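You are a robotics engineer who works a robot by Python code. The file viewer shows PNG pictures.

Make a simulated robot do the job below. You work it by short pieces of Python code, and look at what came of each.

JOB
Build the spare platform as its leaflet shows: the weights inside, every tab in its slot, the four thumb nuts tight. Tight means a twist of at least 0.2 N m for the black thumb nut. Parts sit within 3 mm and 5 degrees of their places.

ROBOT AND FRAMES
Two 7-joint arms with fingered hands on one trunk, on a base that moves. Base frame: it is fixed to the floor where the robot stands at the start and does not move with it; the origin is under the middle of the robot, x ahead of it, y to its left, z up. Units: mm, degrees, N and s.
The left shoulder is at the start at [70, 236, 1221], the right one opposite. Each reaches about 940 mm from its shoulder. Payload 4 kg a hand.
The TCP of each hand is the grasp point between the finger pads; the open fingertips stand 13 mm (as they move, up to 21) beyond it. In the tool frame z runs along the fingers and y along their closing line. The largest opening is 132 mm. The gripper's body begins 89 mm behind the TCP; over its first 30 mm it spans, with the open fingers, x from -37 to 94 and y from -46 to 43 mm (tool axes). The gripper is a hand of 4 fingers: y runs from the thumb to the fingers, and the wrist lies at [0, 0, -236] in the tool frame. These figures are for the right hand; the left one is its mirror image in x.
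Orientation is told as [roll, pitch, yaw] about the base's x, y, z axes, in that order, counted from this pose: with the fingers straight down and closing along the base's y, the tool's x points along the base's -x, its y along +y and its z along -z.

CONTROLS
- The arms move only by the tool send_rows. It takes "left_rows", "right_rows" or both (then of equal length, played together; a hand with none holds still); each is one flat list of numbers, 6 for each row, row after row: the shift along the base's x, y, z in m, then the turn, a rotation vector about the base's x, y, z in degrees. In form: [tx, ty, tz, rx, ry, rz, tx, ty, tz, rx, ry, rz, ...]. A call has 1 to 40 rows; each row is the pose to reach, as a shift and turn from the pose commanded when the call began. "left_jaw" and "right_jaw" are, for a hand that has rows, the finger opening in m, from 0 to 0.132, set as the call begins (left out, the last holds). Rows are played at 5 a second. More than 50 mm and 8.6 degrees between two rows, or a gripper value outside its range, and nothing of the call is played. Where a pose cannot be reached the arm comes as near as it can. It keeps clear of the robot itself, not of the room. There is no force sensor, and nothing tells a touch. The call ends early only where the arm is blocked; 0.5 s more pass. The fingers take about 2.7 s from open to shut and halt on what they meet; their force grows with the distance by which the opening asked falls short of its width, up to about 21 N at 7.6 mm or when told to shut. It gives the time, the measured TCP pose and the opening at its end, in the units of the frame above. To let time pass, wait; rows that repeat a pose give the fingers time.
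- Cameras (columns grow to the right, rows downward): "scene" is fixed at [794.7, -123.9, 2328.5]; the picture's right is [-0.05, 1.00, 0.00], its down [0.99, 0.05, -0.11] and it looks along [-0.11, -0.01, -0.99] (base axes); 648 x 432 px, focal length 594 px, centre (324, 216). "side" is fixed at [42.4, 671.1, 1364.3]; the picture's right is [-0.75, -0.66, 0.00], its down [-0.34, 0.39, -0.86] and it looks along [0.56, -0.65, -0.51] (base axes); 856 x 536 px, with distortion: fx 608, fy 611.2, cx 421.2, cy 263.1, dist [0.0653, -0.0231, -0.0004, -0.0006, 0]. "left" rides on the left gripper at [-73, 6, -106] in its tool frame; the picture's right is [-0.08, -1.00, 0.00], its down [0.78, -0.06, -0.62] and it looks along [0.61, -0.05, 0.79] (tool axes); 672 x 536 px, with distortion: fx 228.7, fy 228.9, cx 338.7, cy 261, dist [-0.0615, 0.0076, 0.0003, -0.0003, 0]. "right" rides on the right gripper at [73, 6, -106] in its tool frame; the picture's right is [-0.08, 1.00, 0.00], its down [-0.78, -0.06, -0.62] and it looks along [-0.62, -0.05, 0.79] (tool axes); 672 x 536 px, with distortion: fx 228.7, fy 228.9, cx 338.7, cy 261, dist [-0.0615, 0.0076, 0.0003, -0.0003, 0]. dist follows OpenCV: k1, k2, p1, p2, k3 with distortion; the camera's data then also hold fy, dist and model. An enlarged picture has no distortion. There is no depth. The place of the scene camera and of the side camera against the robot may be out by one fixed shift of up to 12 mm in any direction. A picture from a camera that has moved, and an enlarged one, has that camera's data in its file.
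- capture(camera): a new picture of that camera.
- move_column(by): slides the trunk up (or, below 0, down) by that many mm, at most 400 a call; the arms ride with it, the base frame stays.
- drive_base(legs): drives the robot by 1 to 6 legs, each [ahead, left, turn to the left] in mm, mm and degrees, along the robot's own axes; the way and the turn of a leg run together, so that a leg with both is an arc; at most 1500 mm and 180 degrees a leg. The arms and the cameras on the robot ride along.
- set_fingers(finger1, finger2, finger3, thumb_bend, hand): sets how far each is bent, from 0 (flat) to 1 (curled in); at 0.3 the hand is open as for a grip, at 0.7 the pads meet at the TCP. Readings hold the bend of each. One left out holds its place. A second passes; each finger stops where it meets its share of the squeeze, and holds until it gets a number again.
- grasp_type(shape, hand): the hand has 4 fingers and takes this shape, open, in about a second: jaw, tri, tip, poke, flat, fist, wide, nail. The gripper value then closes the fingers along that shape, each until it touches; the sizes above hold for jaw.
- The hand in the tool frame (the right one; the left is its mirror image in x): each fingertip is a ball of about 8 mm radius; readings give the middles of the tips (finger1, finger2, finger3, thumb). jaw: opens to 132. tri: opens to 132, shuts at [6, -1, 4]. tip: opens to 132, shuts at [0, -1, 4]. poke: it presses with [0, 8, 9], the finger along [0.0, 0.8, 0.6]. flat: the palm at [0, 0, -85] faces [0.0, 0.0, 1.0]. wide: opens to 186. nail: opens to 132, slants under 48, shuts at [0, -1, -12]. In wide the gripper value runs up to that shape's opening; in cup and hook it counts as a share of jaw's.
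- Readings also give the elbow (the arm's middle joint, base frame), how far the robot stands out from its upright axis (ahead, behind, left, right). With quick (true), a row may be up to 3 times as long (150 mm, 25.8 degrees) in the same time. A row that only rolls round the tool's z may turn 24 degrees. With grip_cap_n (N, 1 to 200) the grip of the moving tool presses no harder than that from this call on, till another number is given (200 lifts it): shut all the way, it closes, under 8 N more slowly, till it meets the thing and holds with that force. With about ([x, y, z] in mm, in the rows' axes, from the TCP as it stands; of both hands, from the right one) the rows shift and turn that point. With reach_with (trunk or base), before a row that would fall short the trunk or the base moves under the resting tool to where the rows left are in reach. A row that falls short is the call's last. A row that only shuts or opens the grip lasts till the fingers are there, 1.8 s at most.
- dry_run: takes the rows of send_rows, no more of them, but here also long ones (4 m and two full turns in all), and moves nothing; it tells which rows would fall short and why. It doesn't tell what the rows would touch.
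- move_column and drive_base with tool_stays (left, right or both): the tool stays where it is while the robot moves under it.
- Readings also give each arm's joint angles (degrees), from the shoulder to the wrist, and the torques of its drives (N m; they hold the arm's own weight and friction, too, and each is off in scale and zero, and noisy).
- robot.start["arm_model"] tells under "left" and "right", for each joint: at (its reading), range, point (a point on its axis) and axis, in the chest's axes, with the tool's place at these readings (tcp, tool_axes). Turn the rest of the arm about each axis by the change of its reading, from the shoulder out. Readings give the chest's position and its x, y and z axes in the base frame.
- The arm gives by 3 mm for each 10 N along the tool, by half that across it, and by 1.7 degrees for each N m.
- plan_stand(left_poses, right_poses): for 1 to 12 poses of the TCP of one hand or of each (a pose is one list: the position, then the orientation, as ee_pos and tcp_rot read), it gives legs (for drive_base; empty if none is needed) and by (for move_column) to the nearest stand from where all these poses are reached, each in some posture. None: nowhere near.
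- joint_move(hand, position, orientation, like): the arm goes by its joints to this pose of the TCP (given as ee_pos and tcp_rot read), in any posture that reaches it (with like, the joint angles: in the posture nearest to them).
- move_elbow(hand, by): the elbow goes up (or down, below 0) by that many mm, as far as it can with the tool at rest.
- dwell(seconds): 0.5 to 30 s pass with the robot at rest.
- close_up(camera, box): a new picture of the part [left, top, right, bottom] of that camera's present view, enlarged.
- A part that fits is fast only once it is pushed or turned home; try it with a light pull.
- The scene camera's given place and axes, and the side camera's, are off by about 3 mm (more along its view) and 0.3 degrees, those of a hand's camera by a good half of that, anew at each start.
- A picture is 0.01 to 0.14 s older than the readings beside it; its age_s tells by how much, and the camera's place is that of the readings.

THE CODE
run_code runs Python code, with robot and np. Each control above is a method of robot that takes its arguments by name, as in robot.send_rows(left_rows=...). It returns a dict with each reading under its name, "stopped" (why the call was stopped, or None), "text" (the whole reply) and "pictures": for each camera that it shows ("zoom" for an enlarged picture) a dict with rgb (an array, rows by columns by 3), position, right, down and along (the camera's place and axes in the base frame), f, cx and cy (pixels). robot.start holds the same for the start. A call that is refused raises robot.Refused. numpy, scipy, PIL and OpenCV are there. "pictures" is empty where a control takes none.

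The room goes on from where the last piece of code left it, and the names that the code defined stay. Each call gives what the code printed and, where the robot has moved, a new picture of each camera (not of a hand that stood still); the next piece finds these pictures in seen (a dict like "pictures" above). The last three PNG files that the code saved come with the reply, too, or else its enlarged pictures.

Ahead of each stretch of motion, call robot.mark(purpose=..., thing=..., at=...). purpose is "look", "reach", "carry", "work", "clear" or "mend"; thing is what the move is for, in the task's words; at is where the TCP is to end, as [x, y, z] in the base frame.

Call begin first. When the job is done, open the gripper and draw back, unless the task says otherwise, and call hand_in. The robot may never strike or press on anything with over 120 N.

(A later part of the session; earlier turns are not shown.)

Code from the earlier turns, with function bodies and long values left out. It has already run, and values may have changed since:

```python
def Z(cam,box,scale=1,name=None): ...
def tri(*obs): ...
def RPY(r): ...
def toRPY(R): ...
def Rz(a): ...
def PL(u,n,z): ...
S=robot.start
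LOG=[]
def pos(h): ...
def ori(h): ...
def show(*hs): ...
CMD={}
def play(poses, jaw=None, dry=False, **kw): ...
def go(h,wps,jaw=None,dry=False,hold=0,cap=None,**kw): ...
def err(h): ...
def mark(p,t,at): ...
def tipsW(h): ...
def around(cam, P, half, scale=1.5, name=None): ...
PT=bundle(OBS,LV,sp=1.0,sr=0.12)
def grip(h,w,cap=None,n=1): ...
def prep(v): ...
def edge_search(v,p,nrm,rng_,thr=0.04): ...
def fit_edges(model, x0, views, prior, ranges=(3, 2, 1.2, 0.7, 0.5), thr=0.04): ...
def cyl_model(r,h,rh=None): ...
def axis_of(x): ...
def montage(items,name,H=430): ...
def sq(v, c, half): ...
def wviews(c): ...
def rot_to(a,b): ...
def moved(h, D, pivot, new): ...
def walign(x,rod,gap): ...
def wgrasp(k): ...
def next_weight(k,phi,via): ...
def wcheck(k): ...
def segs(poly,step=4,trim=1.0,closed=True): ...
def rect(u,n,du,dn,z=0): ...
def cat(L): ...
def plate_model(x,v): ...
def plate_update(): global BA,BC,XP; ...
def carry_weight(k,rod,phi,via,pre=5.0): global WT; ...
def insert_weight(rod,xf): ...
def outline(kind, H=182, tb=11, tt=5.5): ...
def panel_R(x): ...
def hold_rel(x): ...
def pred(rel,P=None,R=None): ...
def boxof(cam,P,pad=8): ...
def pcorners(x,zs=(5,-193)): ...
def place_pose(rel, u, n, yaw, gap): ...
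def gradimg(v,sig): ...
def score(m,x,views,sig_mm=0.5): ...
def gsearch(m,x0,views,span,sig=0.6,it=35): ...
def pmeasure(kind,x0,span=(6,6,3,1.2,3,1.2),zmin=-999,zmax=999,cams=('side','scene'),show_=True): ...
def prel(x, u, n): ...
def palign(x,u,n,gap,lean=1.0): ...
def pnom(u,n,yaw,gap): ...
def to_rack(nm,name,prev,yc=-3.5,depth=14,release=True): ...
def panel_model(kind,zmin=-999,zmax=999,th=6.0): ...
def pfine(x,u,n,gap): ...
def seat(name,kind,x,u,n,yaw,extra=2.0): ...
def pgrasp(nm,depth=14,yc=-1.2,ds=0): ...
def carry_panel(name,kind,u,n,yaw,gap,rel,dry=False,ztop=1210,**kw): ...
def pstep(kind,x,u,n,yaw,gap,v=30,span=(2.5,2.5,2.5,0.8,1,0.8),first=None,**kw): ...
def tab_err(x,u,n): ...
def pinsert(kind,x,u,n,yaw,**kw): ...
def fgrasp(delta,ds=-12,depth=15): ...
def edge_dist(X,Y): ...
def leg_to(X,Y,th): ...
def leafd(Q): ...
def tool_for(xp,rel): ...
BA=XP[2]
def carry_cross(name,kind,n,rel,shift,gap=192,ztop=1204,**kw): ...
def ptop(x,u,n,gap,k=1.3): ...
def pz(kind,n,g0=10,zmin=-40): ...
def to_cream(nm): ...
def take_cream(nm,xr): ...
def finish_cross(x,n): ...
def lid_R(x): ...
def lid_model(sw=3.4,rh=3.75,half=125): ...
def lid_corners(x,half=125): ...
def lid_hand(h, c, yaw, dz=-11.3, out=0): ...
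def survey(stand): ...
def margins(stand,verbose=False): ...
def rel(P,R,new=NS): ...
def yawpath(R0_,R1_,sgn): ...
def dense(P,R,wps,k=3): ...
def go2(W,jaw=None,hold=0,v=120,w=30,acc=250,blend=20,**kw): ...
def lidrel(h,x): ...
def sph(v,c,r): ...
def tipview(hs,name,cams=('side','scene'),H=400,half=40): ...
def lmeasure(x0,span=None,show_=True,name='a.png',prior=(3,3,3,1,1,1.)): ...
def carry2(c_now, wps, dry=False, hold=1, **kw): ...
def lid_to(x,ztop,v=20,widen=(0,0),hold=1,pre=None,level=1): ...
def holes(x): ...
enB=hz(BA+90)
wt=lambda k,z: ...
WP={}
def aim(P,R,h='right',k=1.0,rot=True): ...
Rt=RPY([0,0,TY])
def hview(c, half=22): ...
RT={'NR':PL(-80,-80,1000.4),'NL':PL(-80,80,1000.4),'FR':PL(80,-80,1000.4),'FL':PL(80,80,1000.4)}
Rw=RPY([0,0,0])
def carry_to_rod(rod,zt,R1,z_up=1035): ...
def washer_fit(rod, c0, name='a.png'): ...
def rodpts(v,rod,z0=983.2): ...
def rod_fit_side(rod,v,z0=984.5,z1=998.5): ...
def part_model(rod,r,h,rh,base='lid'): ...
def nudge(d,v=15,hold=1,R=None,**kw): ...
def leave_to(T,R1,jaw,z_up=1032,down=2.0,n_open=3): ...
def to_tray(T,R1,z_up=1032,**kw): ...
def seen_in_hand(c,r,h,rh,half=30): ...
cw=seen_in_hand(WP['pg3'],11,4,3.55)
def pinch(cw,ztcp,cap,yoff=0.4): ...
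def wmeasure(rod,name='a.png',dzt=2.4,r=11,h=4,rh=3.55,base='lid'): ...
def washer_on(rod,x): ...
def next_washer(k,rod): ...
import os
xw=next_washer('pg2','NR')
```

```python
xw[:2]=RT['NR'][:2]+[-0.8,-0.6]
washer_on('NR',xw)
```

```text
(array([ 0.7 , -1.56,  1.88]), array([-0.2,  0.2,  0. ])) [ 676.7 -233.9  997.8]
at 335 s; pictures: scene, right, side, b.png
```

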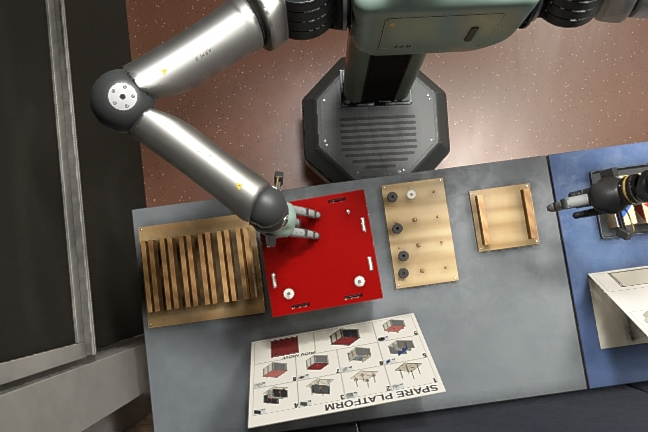

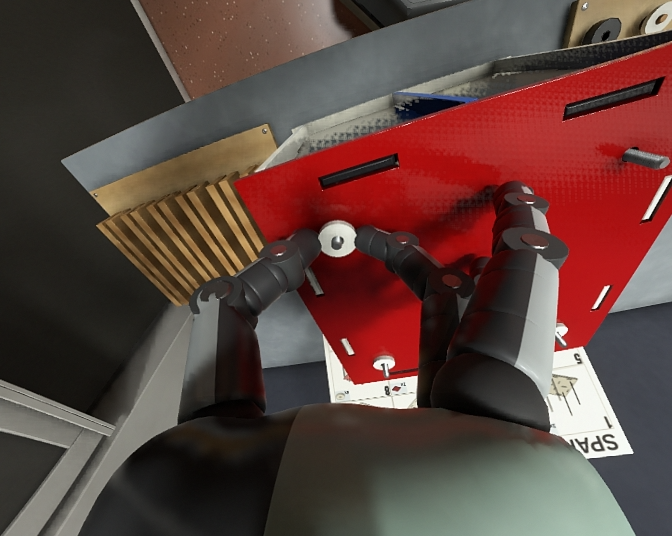

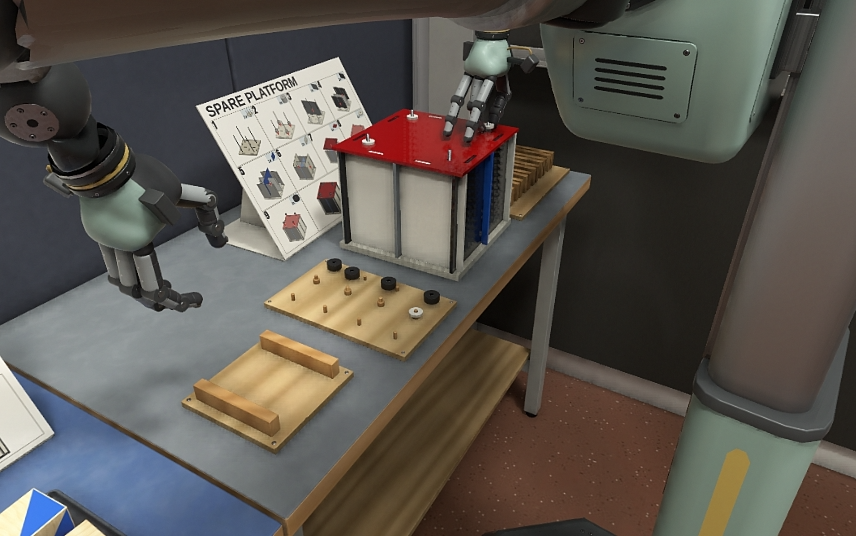

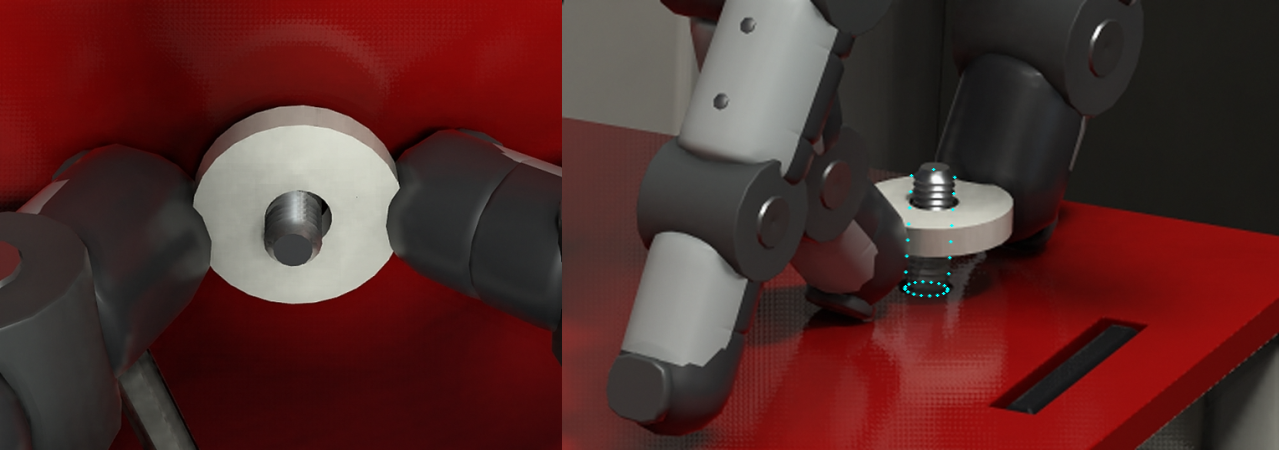

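```python
xw=next_washer('pg1','NL'); show('right')
```

```text
(array([ 0.3 , -0.52,  0.3 ]), array([-0.45,  0.22,  0.1 ]))
in tool frame [0.13 0.66 5.05] vs fixed cameras [0.04 0.06] [('hand', 109, 112)]
pinch 19.8 [[23.2, 99.7, -9.4], [-0.7, 17.3, 5.0], [-23.0, 97.8, -7.7], [0.0, -19.1, 3.2]] [564.2  91.  804.4]
(array([-1.08, -0.44, -0.1 ]), array([-0.5, -0.1, -0.1]))
NL part - rod [-0.74 -1.64] gap 4.31 tilt [-0.8  1.2] cam shift [-1.14  1.74] [-1.45  1.58] in hand [0.81 0.55 1.68] vs cmd [-0.74 -1.64 -1.79] [('hand', 128, 136), ('side', 102, 112)]
t 348.3 stopped None base [220.1, 36.4, 6.2] chest [223.7, 38.5, 1343.6]
  right [638.6, -77.4, 1010.4] [-0.5, -0.1, -0.1] w 19.6 q [108.1, 36.5, -116.0, 127.6, -69.8, 2.4, 94.4] elb [616.0, -341.8, 1423.5] 
    tips [[23.0, 88.7, -1.7], [-0.7, 17.3, 5.0], [-22.6, 94.5, -4.7], [0.0, -19.1, 3.2]] [0.16, 0.65, 0.1, 0.64]
at 348 s; pictures: scene, right, side, c.png, a.png
```

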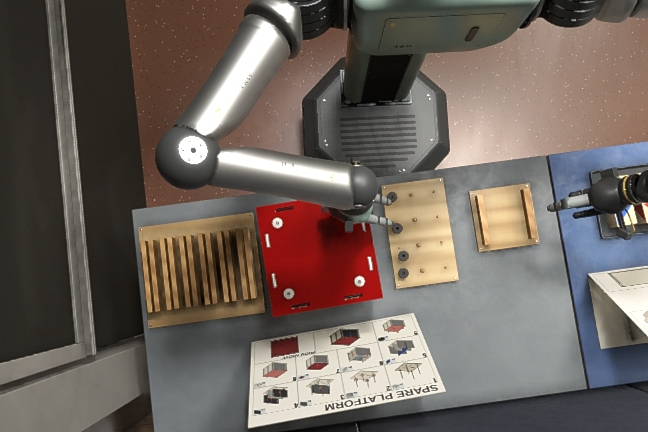

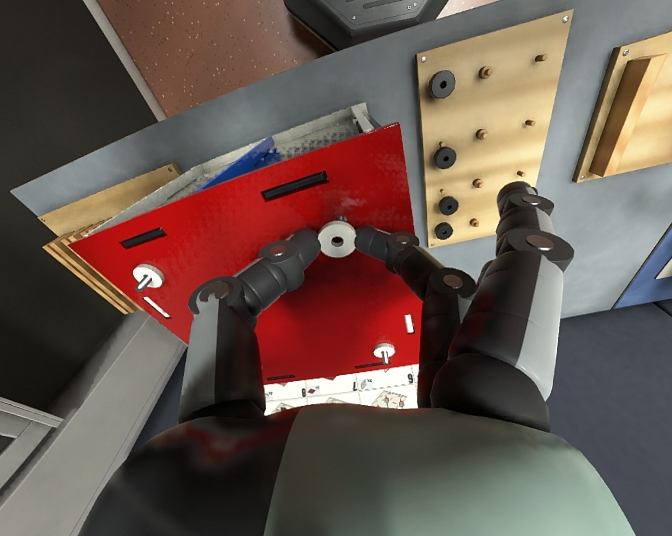

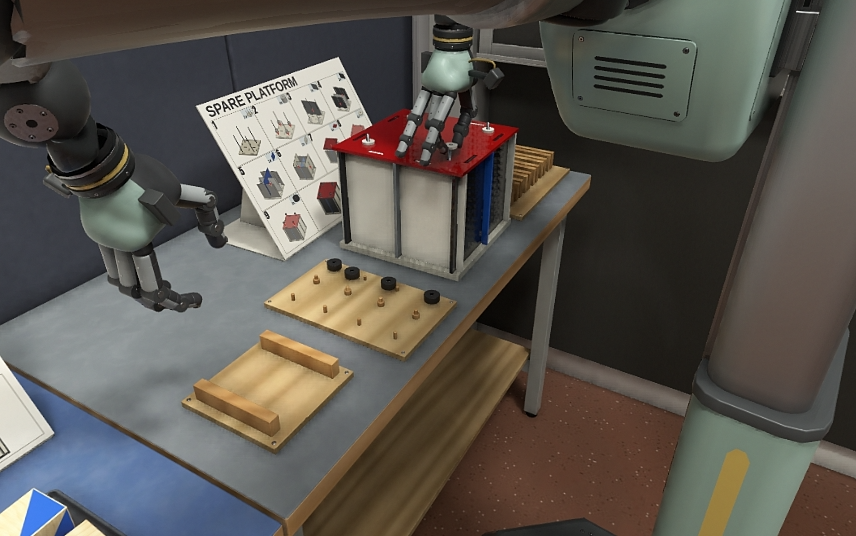

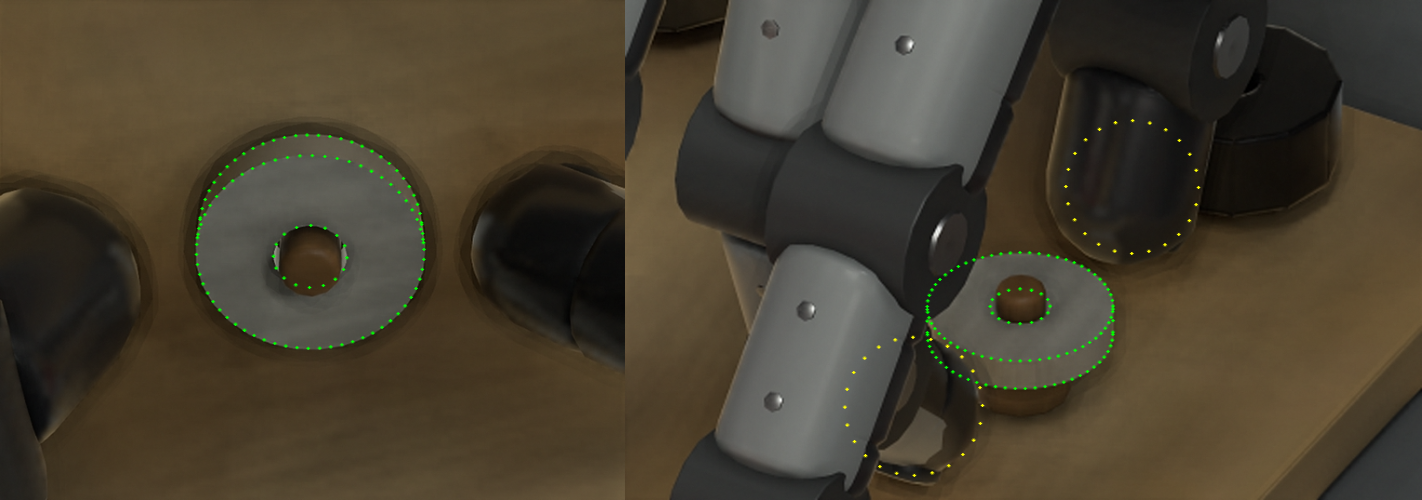

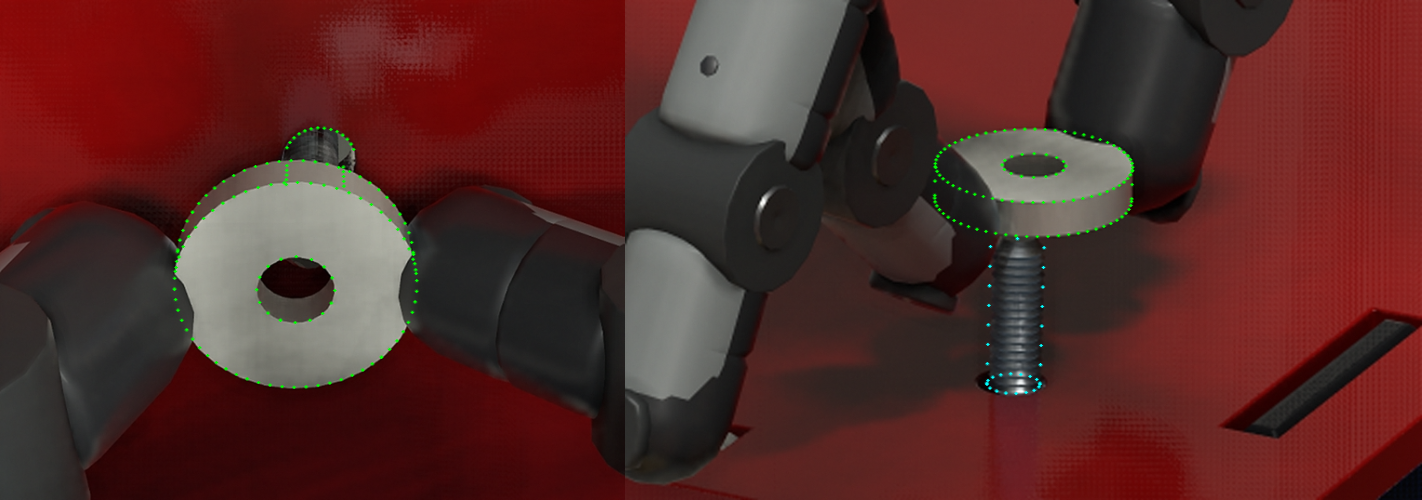

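```python
washer_on('NL',xw)
def nut_model(r=13.0,h=14,rh=3.3,bev=0.4):
    # x=[top centre, tilt x, tilt y, turn of a corner]
    def m(x,v):
        c=x[:3]; ax=np.array([np.tan(np.radians(x[3])),np.tan(np.radians(x[4])),1]); ax/=np.linalg.norm(ax)
        e1=np.cross([0,1.,0],ax); e1/=np.linalg.norm(e1); e2=np.cross(ax,e1); t=np.radians(x[5]+30*np.arange(12))
        D=np.outer(np.cos(t),e1)+np.outer(np.sin(t),e2); cam=v.pose()[0]-c; cam-=ax*(cam@ax); dist=np.linalg.norm(cam); cam/=dist
        A=[segs(c-ax*bev*0.5+(r-bev*0.3)*D,step=1.7,trim=0.8)]
        tt=np.linspace(0,2*np.pi,16,endpoint=False); A.append((c+rh*(np.outer(np.cos(tt),e1)+np.outer(np.sin(tt),e2)),np.outer(-np.sin(tt),e1)+np.outer(np.cos(tt),e2)))
        if v.cam!='scene':
            a0=np.degrees(np.arctan2(cam@e2,cam@e1)); k0=int(np.round((a0-x[5])/30-0.5)); 
            for k in range(k0-2,k0+3):
                a,b=D[k%12],D[(k+1)%12]; A.append((np.array([c-ax*(h-bev*0.5)+(r-bev*0.3)*(a+(b-a)*f) for f in(0.15,0.38,0.62,0.85)]),np.tile((b-a)/np.linalg.norm(b-a),(4,1))))
            ep=np.cross(ax,cam)
            for sg in(-1,1):
                sil=cam*r/dist+sg*ep; d=D[np.argmax(D@(sil/np.linalg.norm(sil)))]; k=np.linspace(0.12,0.88,6); A.append((c+r*d-np.outer(k*h,ax),np.tile(ax,(6,1))))
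        return cat(A)
    return m
NP={}; it=[]
for k in('n1','n2','n3','n4'):
    c=PT[k].copy(); vs_=[around('side',c-[0,0,6],16,1),around('scene',c,14,1)]; use=vs_ if k in('n3','n4') else vs_[:1]
    nm=nut_model(); x=gsearch(nm,np.r_[c,0,0,15],use,(1,1,1,.01,.01,15),it=15,sig=0.3)
    x,info=fit_edges(nm,x,use,np.array([1,1,1,.01,.01,5]) if len(use)==2 else np.array([.4,.4,.4,.01,.01,5]),ranges=(0.8,0.6)); NP[k]=x; print(k,x,x[:3]-PT[k],info)
    it+=[(v_,[(nm(x,v_)[0],(0,255,0))]) for v_ in vs_]
montage(it[:4],'a.png',H=330); montage(it[4:],'c.png',H=330)
```

```text
(array([-0.03, -1.78,  1.61]), array([-0.5,  0. , -0.1])) [640.4 -77.1 997.9]
n1 [573.2   42.75 805.81  -0.     0.    11.78] [-0.58 -0.09  0.59] [('side', 75, 84)]
n2 [654.13  60.12 805.62  -0.    -0.    22.08] [-0.54  0.54  0.38] [('side', 69, 84)]
n3 [724.22  78.28 805.22   0.     0.     2.19] [0.24 0.18 0.19] [('side', 61, 84), ('scene', 47, 52)]
n4 [768.33  79.61 805.14  -0.    -0.01  14.99] [ 0.26 -0.6   0.06] [('side', 56, 84), ('scene', 45, 52)]
at 350 s; pictures: scene, right, side, b.png
```

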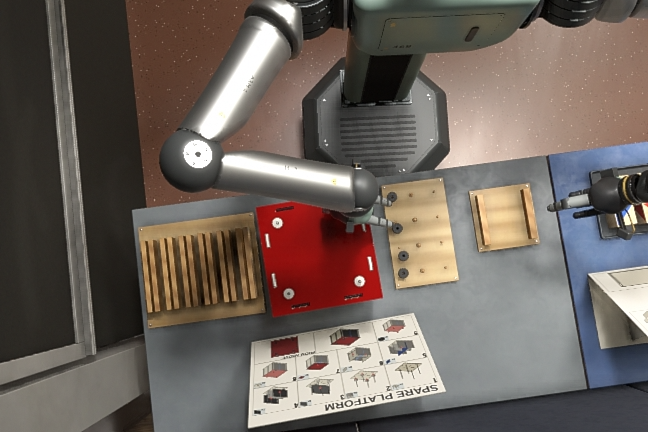

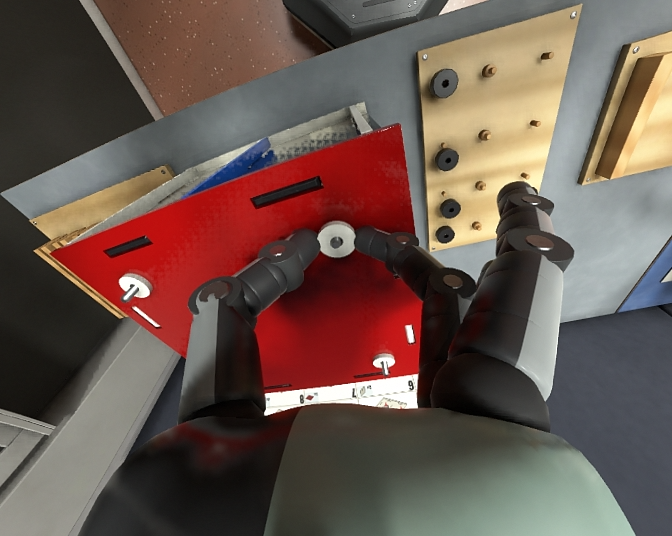

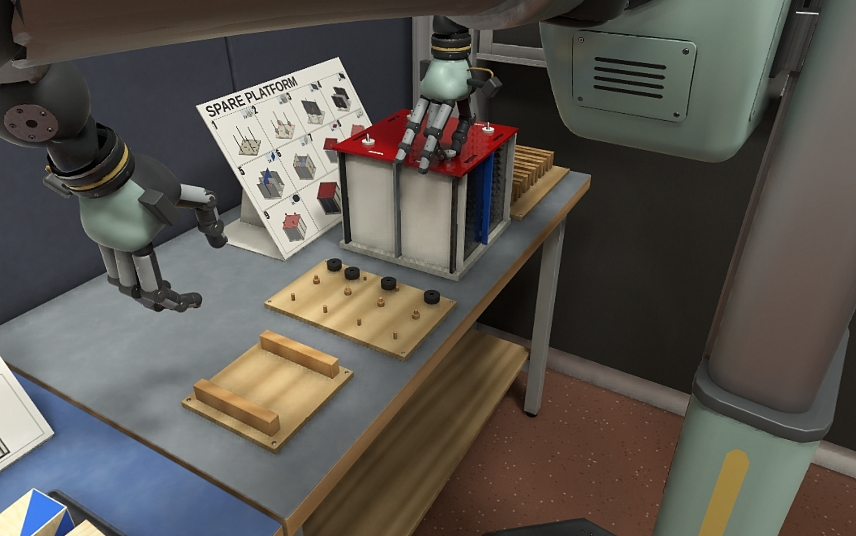

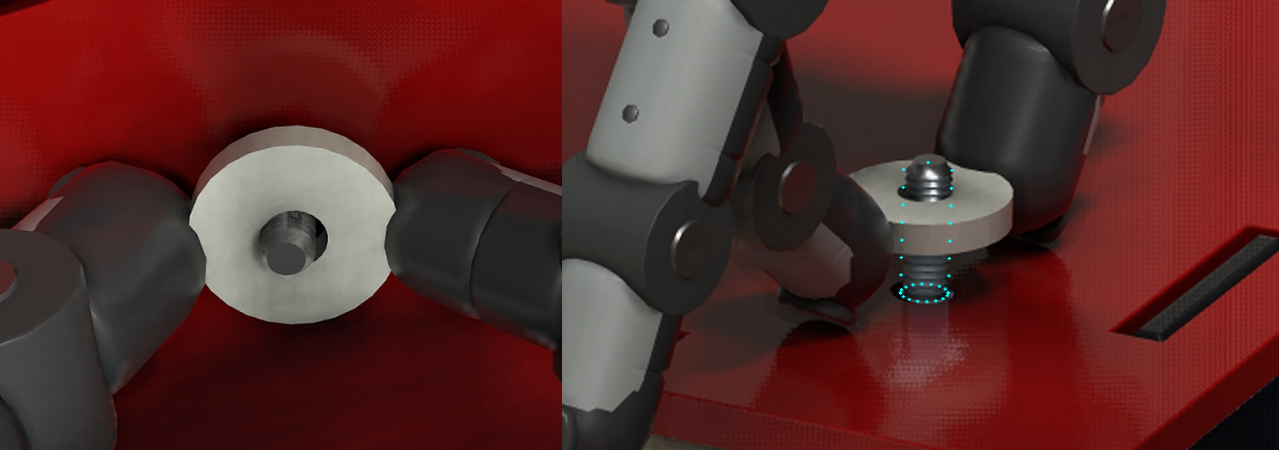

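View /tmp/a.png

```text
The path /tmp/a.png does not exist. Please provide a valid path.
```

```python
montage(it[:4],'n1.png',H=330); montage(it[4:],'n2.png',H=330)
Z('side',[265,195,335,250],1,'n3.png')
print(S['right_joint torques'] if 'right_joint torques' in S else [k for k in S.keys()])
```

```text
[22.44, -1.41, 6.54, -1.14, 0.2, -0.22, -0.11]
at 350 s; pictures: n3.png
```

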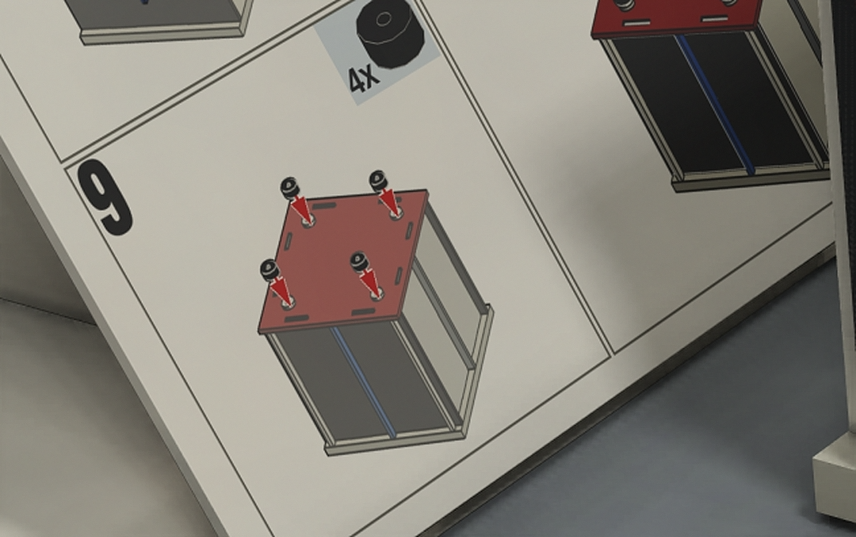

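```python
montage(it[:4],'n1.png',H=310); montage(it[4:],'n2.png',H=310)
print([ (L_['time'],L_['right_joint torques'][6]) for L_ in LOG[-25:] if 'right_joint torques' in L_])
```

```text
[(294.0, -0.06), (295.3, 0.01), (296.4, -0.1), (301.6, -0.04), (302.7, 0.0), (303.8, -0.02), (304.8, 0.0), (306.4, -0.08), (312.2, -0.01), (312.8, -0.09), (314.3, -0.07), (318.7, -0.07), (320.4, 0.02), (322.1, -0.03), (326.5, -0.02), (327.2, -0.04), (327.9, -0.01), (333.1, -0.02), (335.2, -0.1), (336.9, -0.08), (342.1, -0.05), (342.8, -0.07), (343.9, -0.04), (348.3, -0.04), (350.0, -0.11)]
at 350 s; pictures: n1.png, n2.png
```

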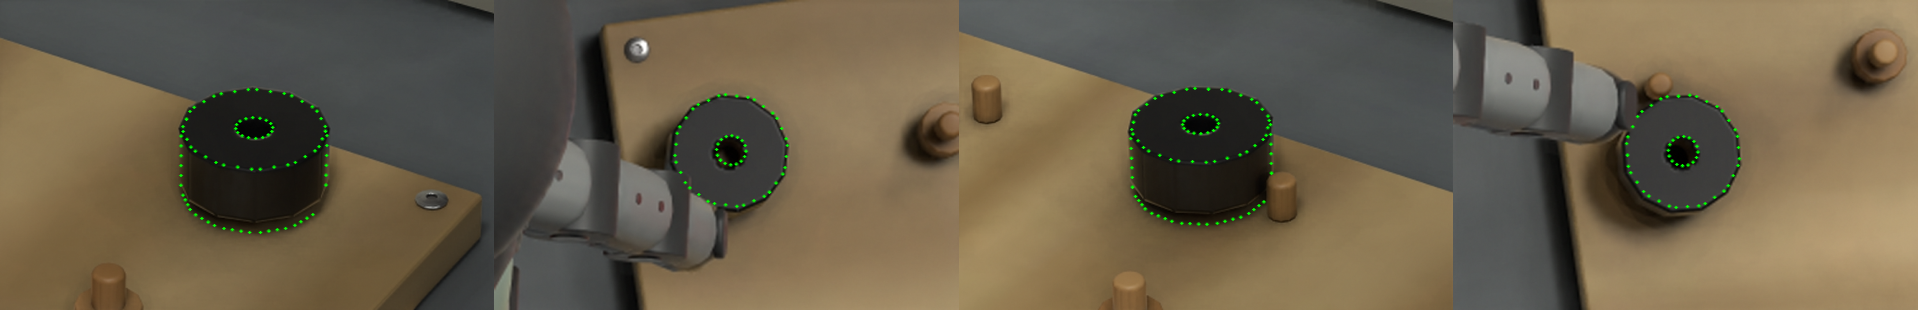

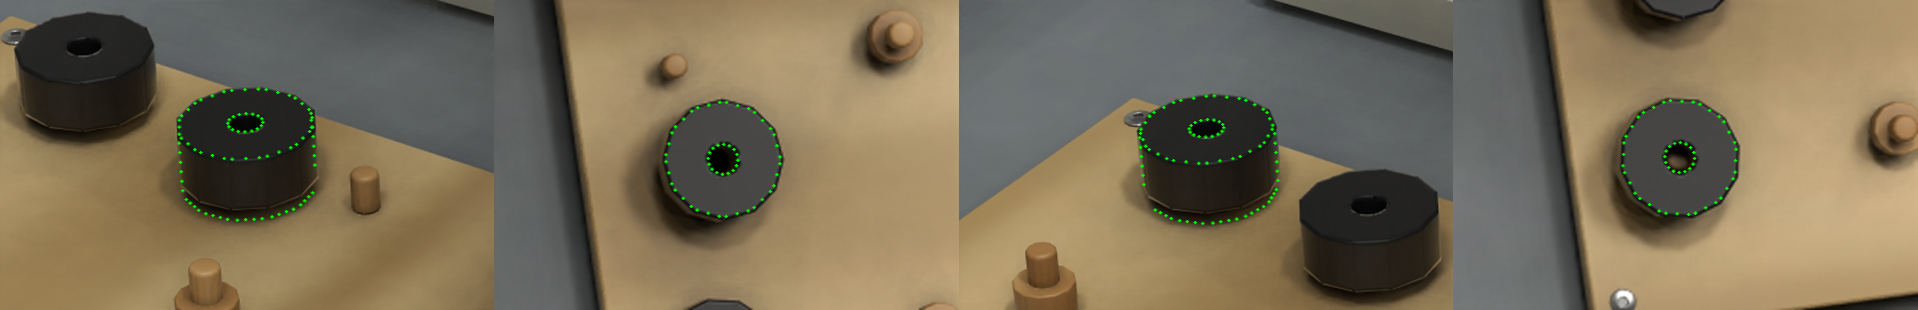

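```python
for r_,h_ in((13.0,12),(13.4,11.5),(13.4,12),(13.4,12.5),(13.7,12)):
    nm=nut_model(r_,h_,3.2); out=[]
    for j,k in enumerate(('n1','n2','n3','n4')):
        use=[it[2*j][0],it[2*j+1][0]]; x=gsearch(nm,np.r_[PT[k],0,0,15],use,(1,1,1,.01,.01,15),it=12,sig=0.3)
        x,info=fit_edges(nm,x,use,np.array([1,1,1,.01,.01,5]),ranges=(0.6,0.5)); out.append((np.round(x[[0,1,2,5]],1).tolist(),info[0][1],info[1][1]))
        if (r_,h_)==(13.4,12): NP[k]=x
    print(r_,h_,out)
nm=nut_model(13.4,12,3.2)
montage([(it[j][0],[(nm(NP[['n1','n2','n3','n4'][j//2]],it[j][0])[0],(0,255,0))]) for j in(0,1,6,7)],'n1.png',H=310)
a=Z('scene',[225,290,465,432],1); b=Z('side',[180,40,420,270],1); montage([(a,[]),(b,[])],'n2.png',H=432); print(a.rgb.shape,b.rgb.shape)
```

```text
13.0 12 [([573.7, 42.3, 805.5, 11.3], 81, 39), ([654.7, 59.8, 805.4, 22.2], 74, 43), ([724.2, 78.3, 805.4, 4.7], 67, 41), ([768.0, 79.7, 805.5, 15.7], 69, 29)]
13.4 11.5 [([573.4, 42.6, 805.6, 10.0], 77, 46), ([654.6, 60.0, 805.3, 14.8], 74, 44), ([723.9, 78.4, 805.3, 3.8], 90, 51), ([768.0, 79.7, 805.3, 15.2], 83, 53)]
13.4 12 [([573.5, 42.7, 805.6, 18.8], 80, 42), ([654.4, 60.1, 805.4, 22.4], 77, 43), ([723.9, 78.6, 805.3, 4.4], 78, 49), ([768.4, 79.4, 804.9, 15.5], 81, 53)]
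13.4 12.5 [([573.5, 42.7, 805.6, 19.4], 76, 40), ([654.3, 60.0, 805.4, 21.7], 71, 48), ([723.9, 78.5, 805.3, 4.6], 79, 48), ([768.0, 79.7, 805.3, 14.9], 77, 56)]
13.7 12 [([574.1, 41.8, 804.8, 11.5], 82, 40), ([654.7, 59.8, 805.1, 22.4], 88, 53), ([724.2, 78.3, 805.0, 3.3], 77, 56), ([768.4, 79.6, 805.0, 12.5], 86, 54)]
(432, 648, 3) (537, 856, 3)
at 350 s; pictures: n1.png, n2.png
```

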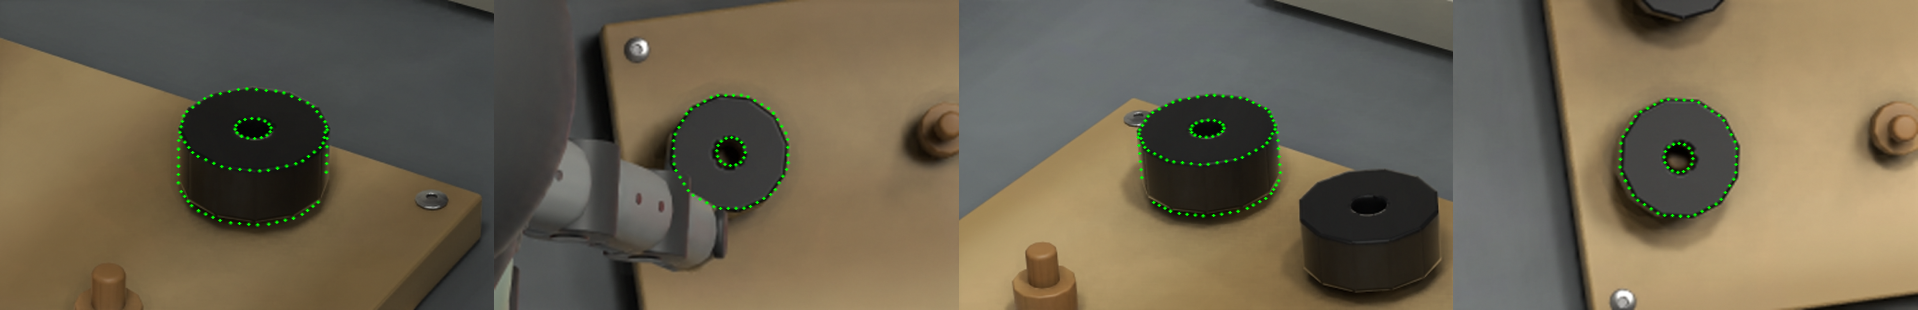

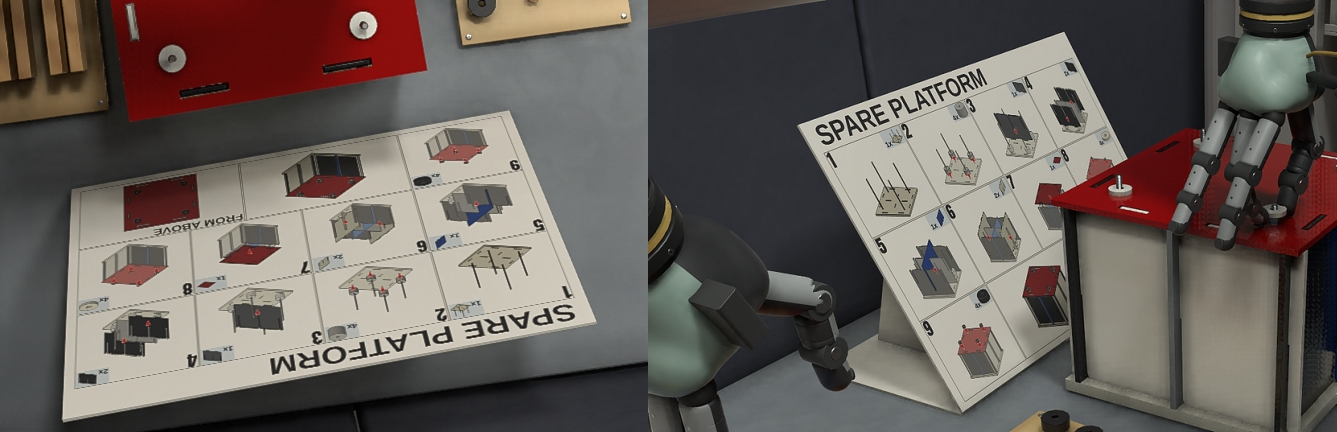

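```python
for pa,pb in(((597,322),(185,154)),((62,419),(516,41)),((508,111),(391.5,512))):
    q=tri((a,pa),(b,pb)); q=q[0] if isinstance(q,tuple) else q; print(np.round(q),'u,n',np.round((q-PL(0,0,0))@Rz(BA)))
nm=nut_model(13.5,11.7,3.2)
for j,k in enumerate(('n1','n2','n3','n4')): NP[k][2]=805.3
NP['n1'][5]=11.3
leave_to(np.r_[NP['n1'][:2],808],Rt,36,n_open=2,down=0.5); print(S['right_gripper_width'])
THING=['black thumb nut']
def nut_yaw(k):
    y=(NP[k][5]+15-10.8+15)%30-15+10.8; return y
def nut_seen(k):
    c=NP[k][:3]; vh=hview(c,32); x0=NP[k].copy()
    x=gsearch(nm,x0,[vh],(4,4,0.01,0.01,0.01,15),it=20,sig=0.4); x,info=fit_edges(nm,x,[vh],np.array([2,2,.01,.01,.01,8]),ranges=(1,0.6))
    q=(x[:3]-pos('right'))@ori('right'); print('in tool frame',np.round(q,2),'vs fixed cameras',np.round(x[:2]-c[:2],2),'corner',round(x[5],1),info)
    vs=around('side',c+[0,0,4],30,1)
    montage([(vh,[(nm(x,vh)[0],(0,255,0))]),(vs,[(nm(x0,vs)[0],(0,255,0))]+[(sph(vs,t,8),(255,255,0)) for t in tipsW('right')])],'c.png',H=500)
    return x
mark('reach','black thumb nut',np.r_[NP['n1'][:2],804.8]); print(nut_yaw('n1'))
def to_nut(k,z_up=1035):
    P,R=CMD['right']; T=np.r_[NP[k][:2],808.5]; R1=RPY([0,0,nut_yaw(k)])
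    return go('right',[(np.r_[P[:2],z_up],R,90),(np.r_[(T+enB*15)[:2],z_up],R1),(T+enB*12+[0,0,110],R1),(T+[0,0,35],R1),(T,R1,60)],v=170,acc=280,blend=30,hold=2)
to_nut('n1'); show('right'); print(err('right'))
xn=nut_seen('n1')
```

```text
[1014.  148. 1046.] u,n [ 335.  215. 1046.]
[1111. -262. 1044.] u,n [ 339. -206. 1044.]
[868. 111. 785.] u,n [185. 212. 785.]
37.5
-3.6999999999999993
t 355.9 stopped None base [220.1, 36.4, 6.2] chest [222.8, 38.9, 1343.2]
  right [573.4, 41.5, 810.0] [-0.1, 0.1, -3.5] w 36.6 q [83.5, 8.2, -126.6, 107.3, -55.3, -16.7, 105.5] elb [661.4, -179.8, 1284.9] 
    tips [[23.0, 102.3, -11.6], [0.3, 26.0, 4.7], [-22.8, 100.5, -9.8], [-0.1, -27.6, 3.0]] [0.01, 0.59, 0.02, 0.58]
(array([-0.07, -1.23,  1.5 ]), array([-0.09,  0.11,  0.2 ]))
in tool frame [-0.12  0.84  4.7 ] vs fixed cameras [ 0.1  -0.41] corner 15.8 [('hand', 86, 96)]
at 356 s; pictures: scene, right, side, c.png
```

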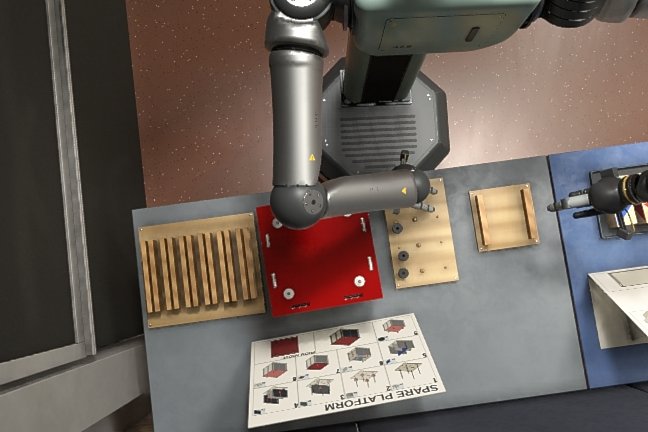

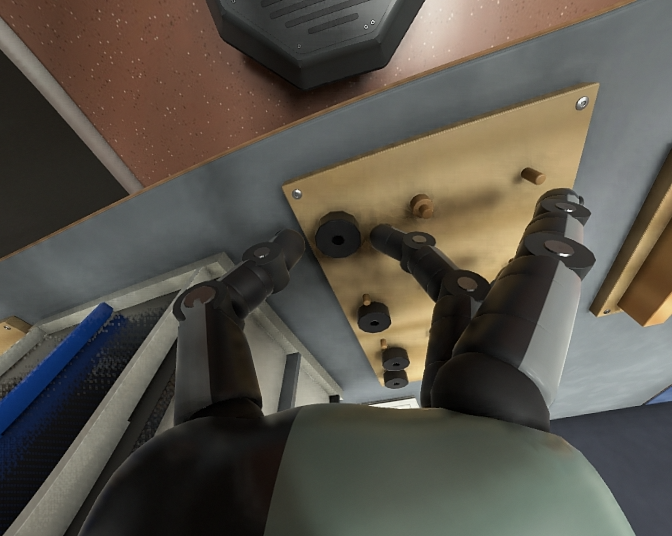

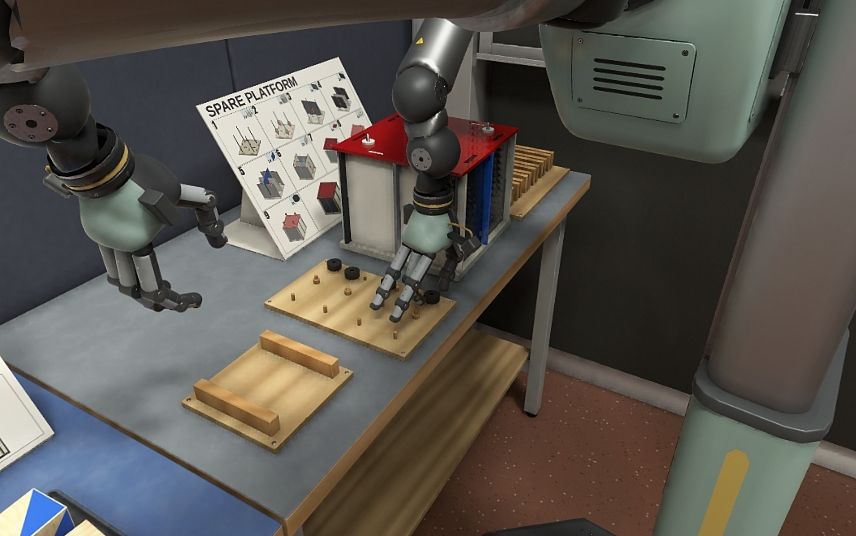

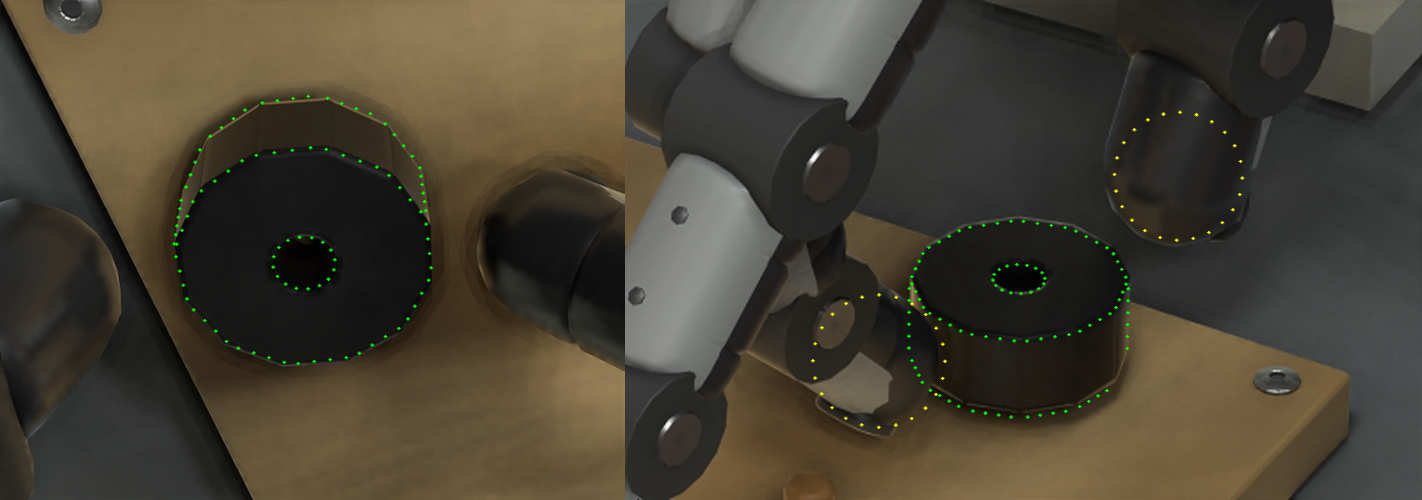

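```python
pinch(xn[:3],804.8,12)
def nut_carry(rod,zt,yaw1,dry=False,z_up=1040):
    P,R=CMD['right']; y0=toRPY(R)[2]; T=np.r_[RT[rod][:2],zt]; A=np.r_[(P+enB*22)[:2],z_up]
    Y=lambda f: RPY([0,0,y0+(yaw1-y0)*f])
    wp=[(P+[0,0,14],R,30),(P+enB*22+[0,0,100],Y(0.03)),(A,Y(0.16)),((A+np.r_[T[:2],z_up])/2,Y(0.55)),(np.r_[T[:2],z_up],Y(0.9)),(T,Y(1),60)]
    return go('right',wp,v=170,w=40,acc=280,blend=30,hold=1,dry=dry)
for y in(245,262): 
    P,R=CMD['right']; T=np.r_[RT['NL'][:2],1020]
    play({'right':[(P+[0,0,100],R),(P+[0,0,230],R)]+[(T,RPY([0,0,y*f])) for f in np.linspace(0.1,1,12)]+[(T,RPY([0,0,y-24*i])) for i in range(1,15)]},dry=True)
```

```text
pinch 22.3 [[23.0, 91.3, -2.7], [0.4, 16.6, 5.5], [-22.8, 89.6, -2.0], [0.5, -19.9, 3.6]] [573.8  42.3 805. ]
right hand would fall short: row 28 (row 28: joint 5, 7 at its end (1 is at the shoulder); short by 2.0 mm and 10.0 degrees; another posture of the arm reaches the last pose; with reach_with the robot looks for a place from which the rows are in reach)
right fingertips at the last pose, as now bent (base frame): [[731.0, -57.0, 1023.0], [657.0, -78.0, 1015.0], [728.0, -102.0, 1022.0], [620.0, -78.0, 1018.0]]
every row is in reach
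right fingertips at the last pose, as now bent (base frame): [[721.0, -31.0, 1023.0], [656.0, -73.0, 1015.0], [732.0, -76.0, 1022.0], [621.0, -83.0, 1018.0]]
at 358 s; pictures: scene, right, side
```

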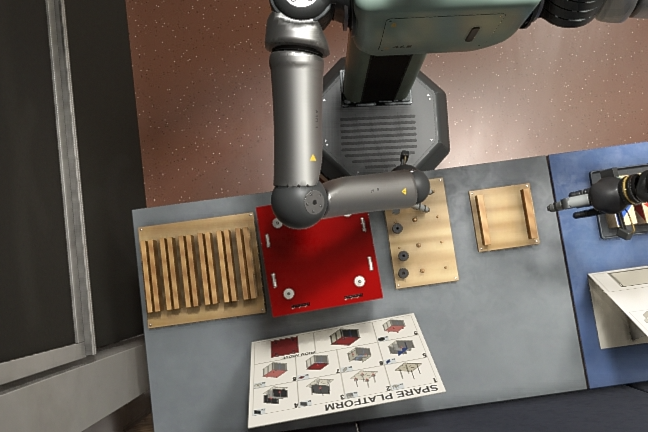

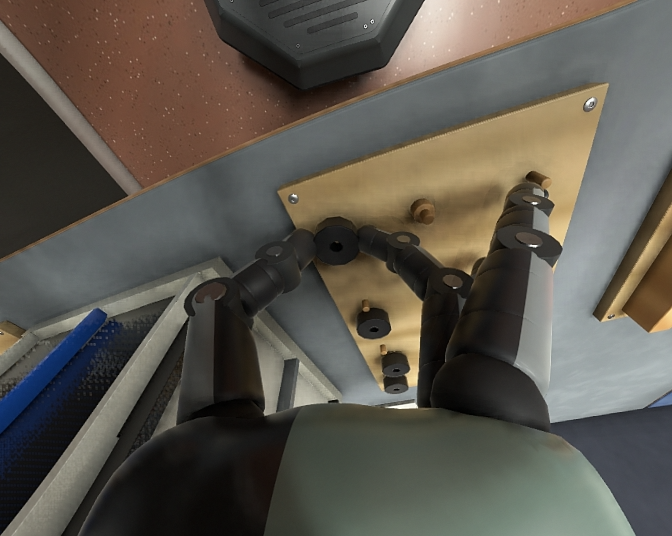

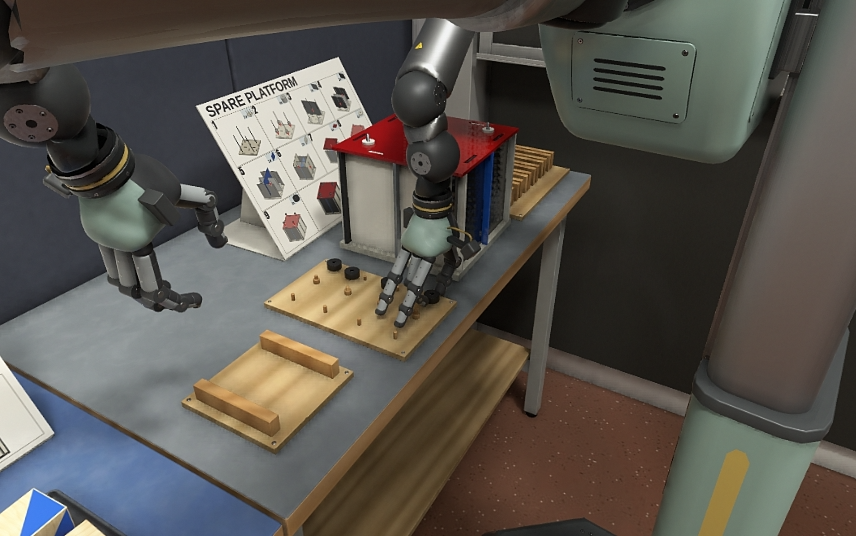

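```python
mark('carry','black thumb nut',np.r_[RT['NL'][:2],1014])
nut_carry('NL',1020,250); show('right'); print(err('right'))
c=CMD['right'][0]+[0,0,0.6]; vh=hview(c-[0,0,18],42); vs=around('side',c-[0,0,16],22,1)
x0=np.r_[c,0,0,(xn[5]+250+3.7)%30]
montage([(v_,[(nm(x0,v_)[0],(0,255,0)),(rodpts(v_,'NL',987.3),(0,255,255))]) for v_ in(vh,vs)],'a.png',H=640)
```

```text
t 366.8 stopped None base [220.1, 36.4, 6.2] chest [222.0, 38.4, 1342.6]
  right [639.2, -78.0, 1021.0] [-0.2, 0.3, -110.1] w 22.3 q [119.2, 32.7, -127.7, 129.1, -58.7, 6.3, -153.8] elb [603.0, -325.0, 1474.8] 
    tips [[23.2, 81.4, 2.2], [0.4, 16.6, 5.5], [-22.8, 82.6, 2.7], [0.5, -19.9, 3.6]] [0.22, 0.65, 0.23, 0.63]
(array([-0.48, -1.04,  1.  ]), array([ 0.35,  0.09, -0.1 ]))
at 367 s; pictures: scene, right, side, a.png
```

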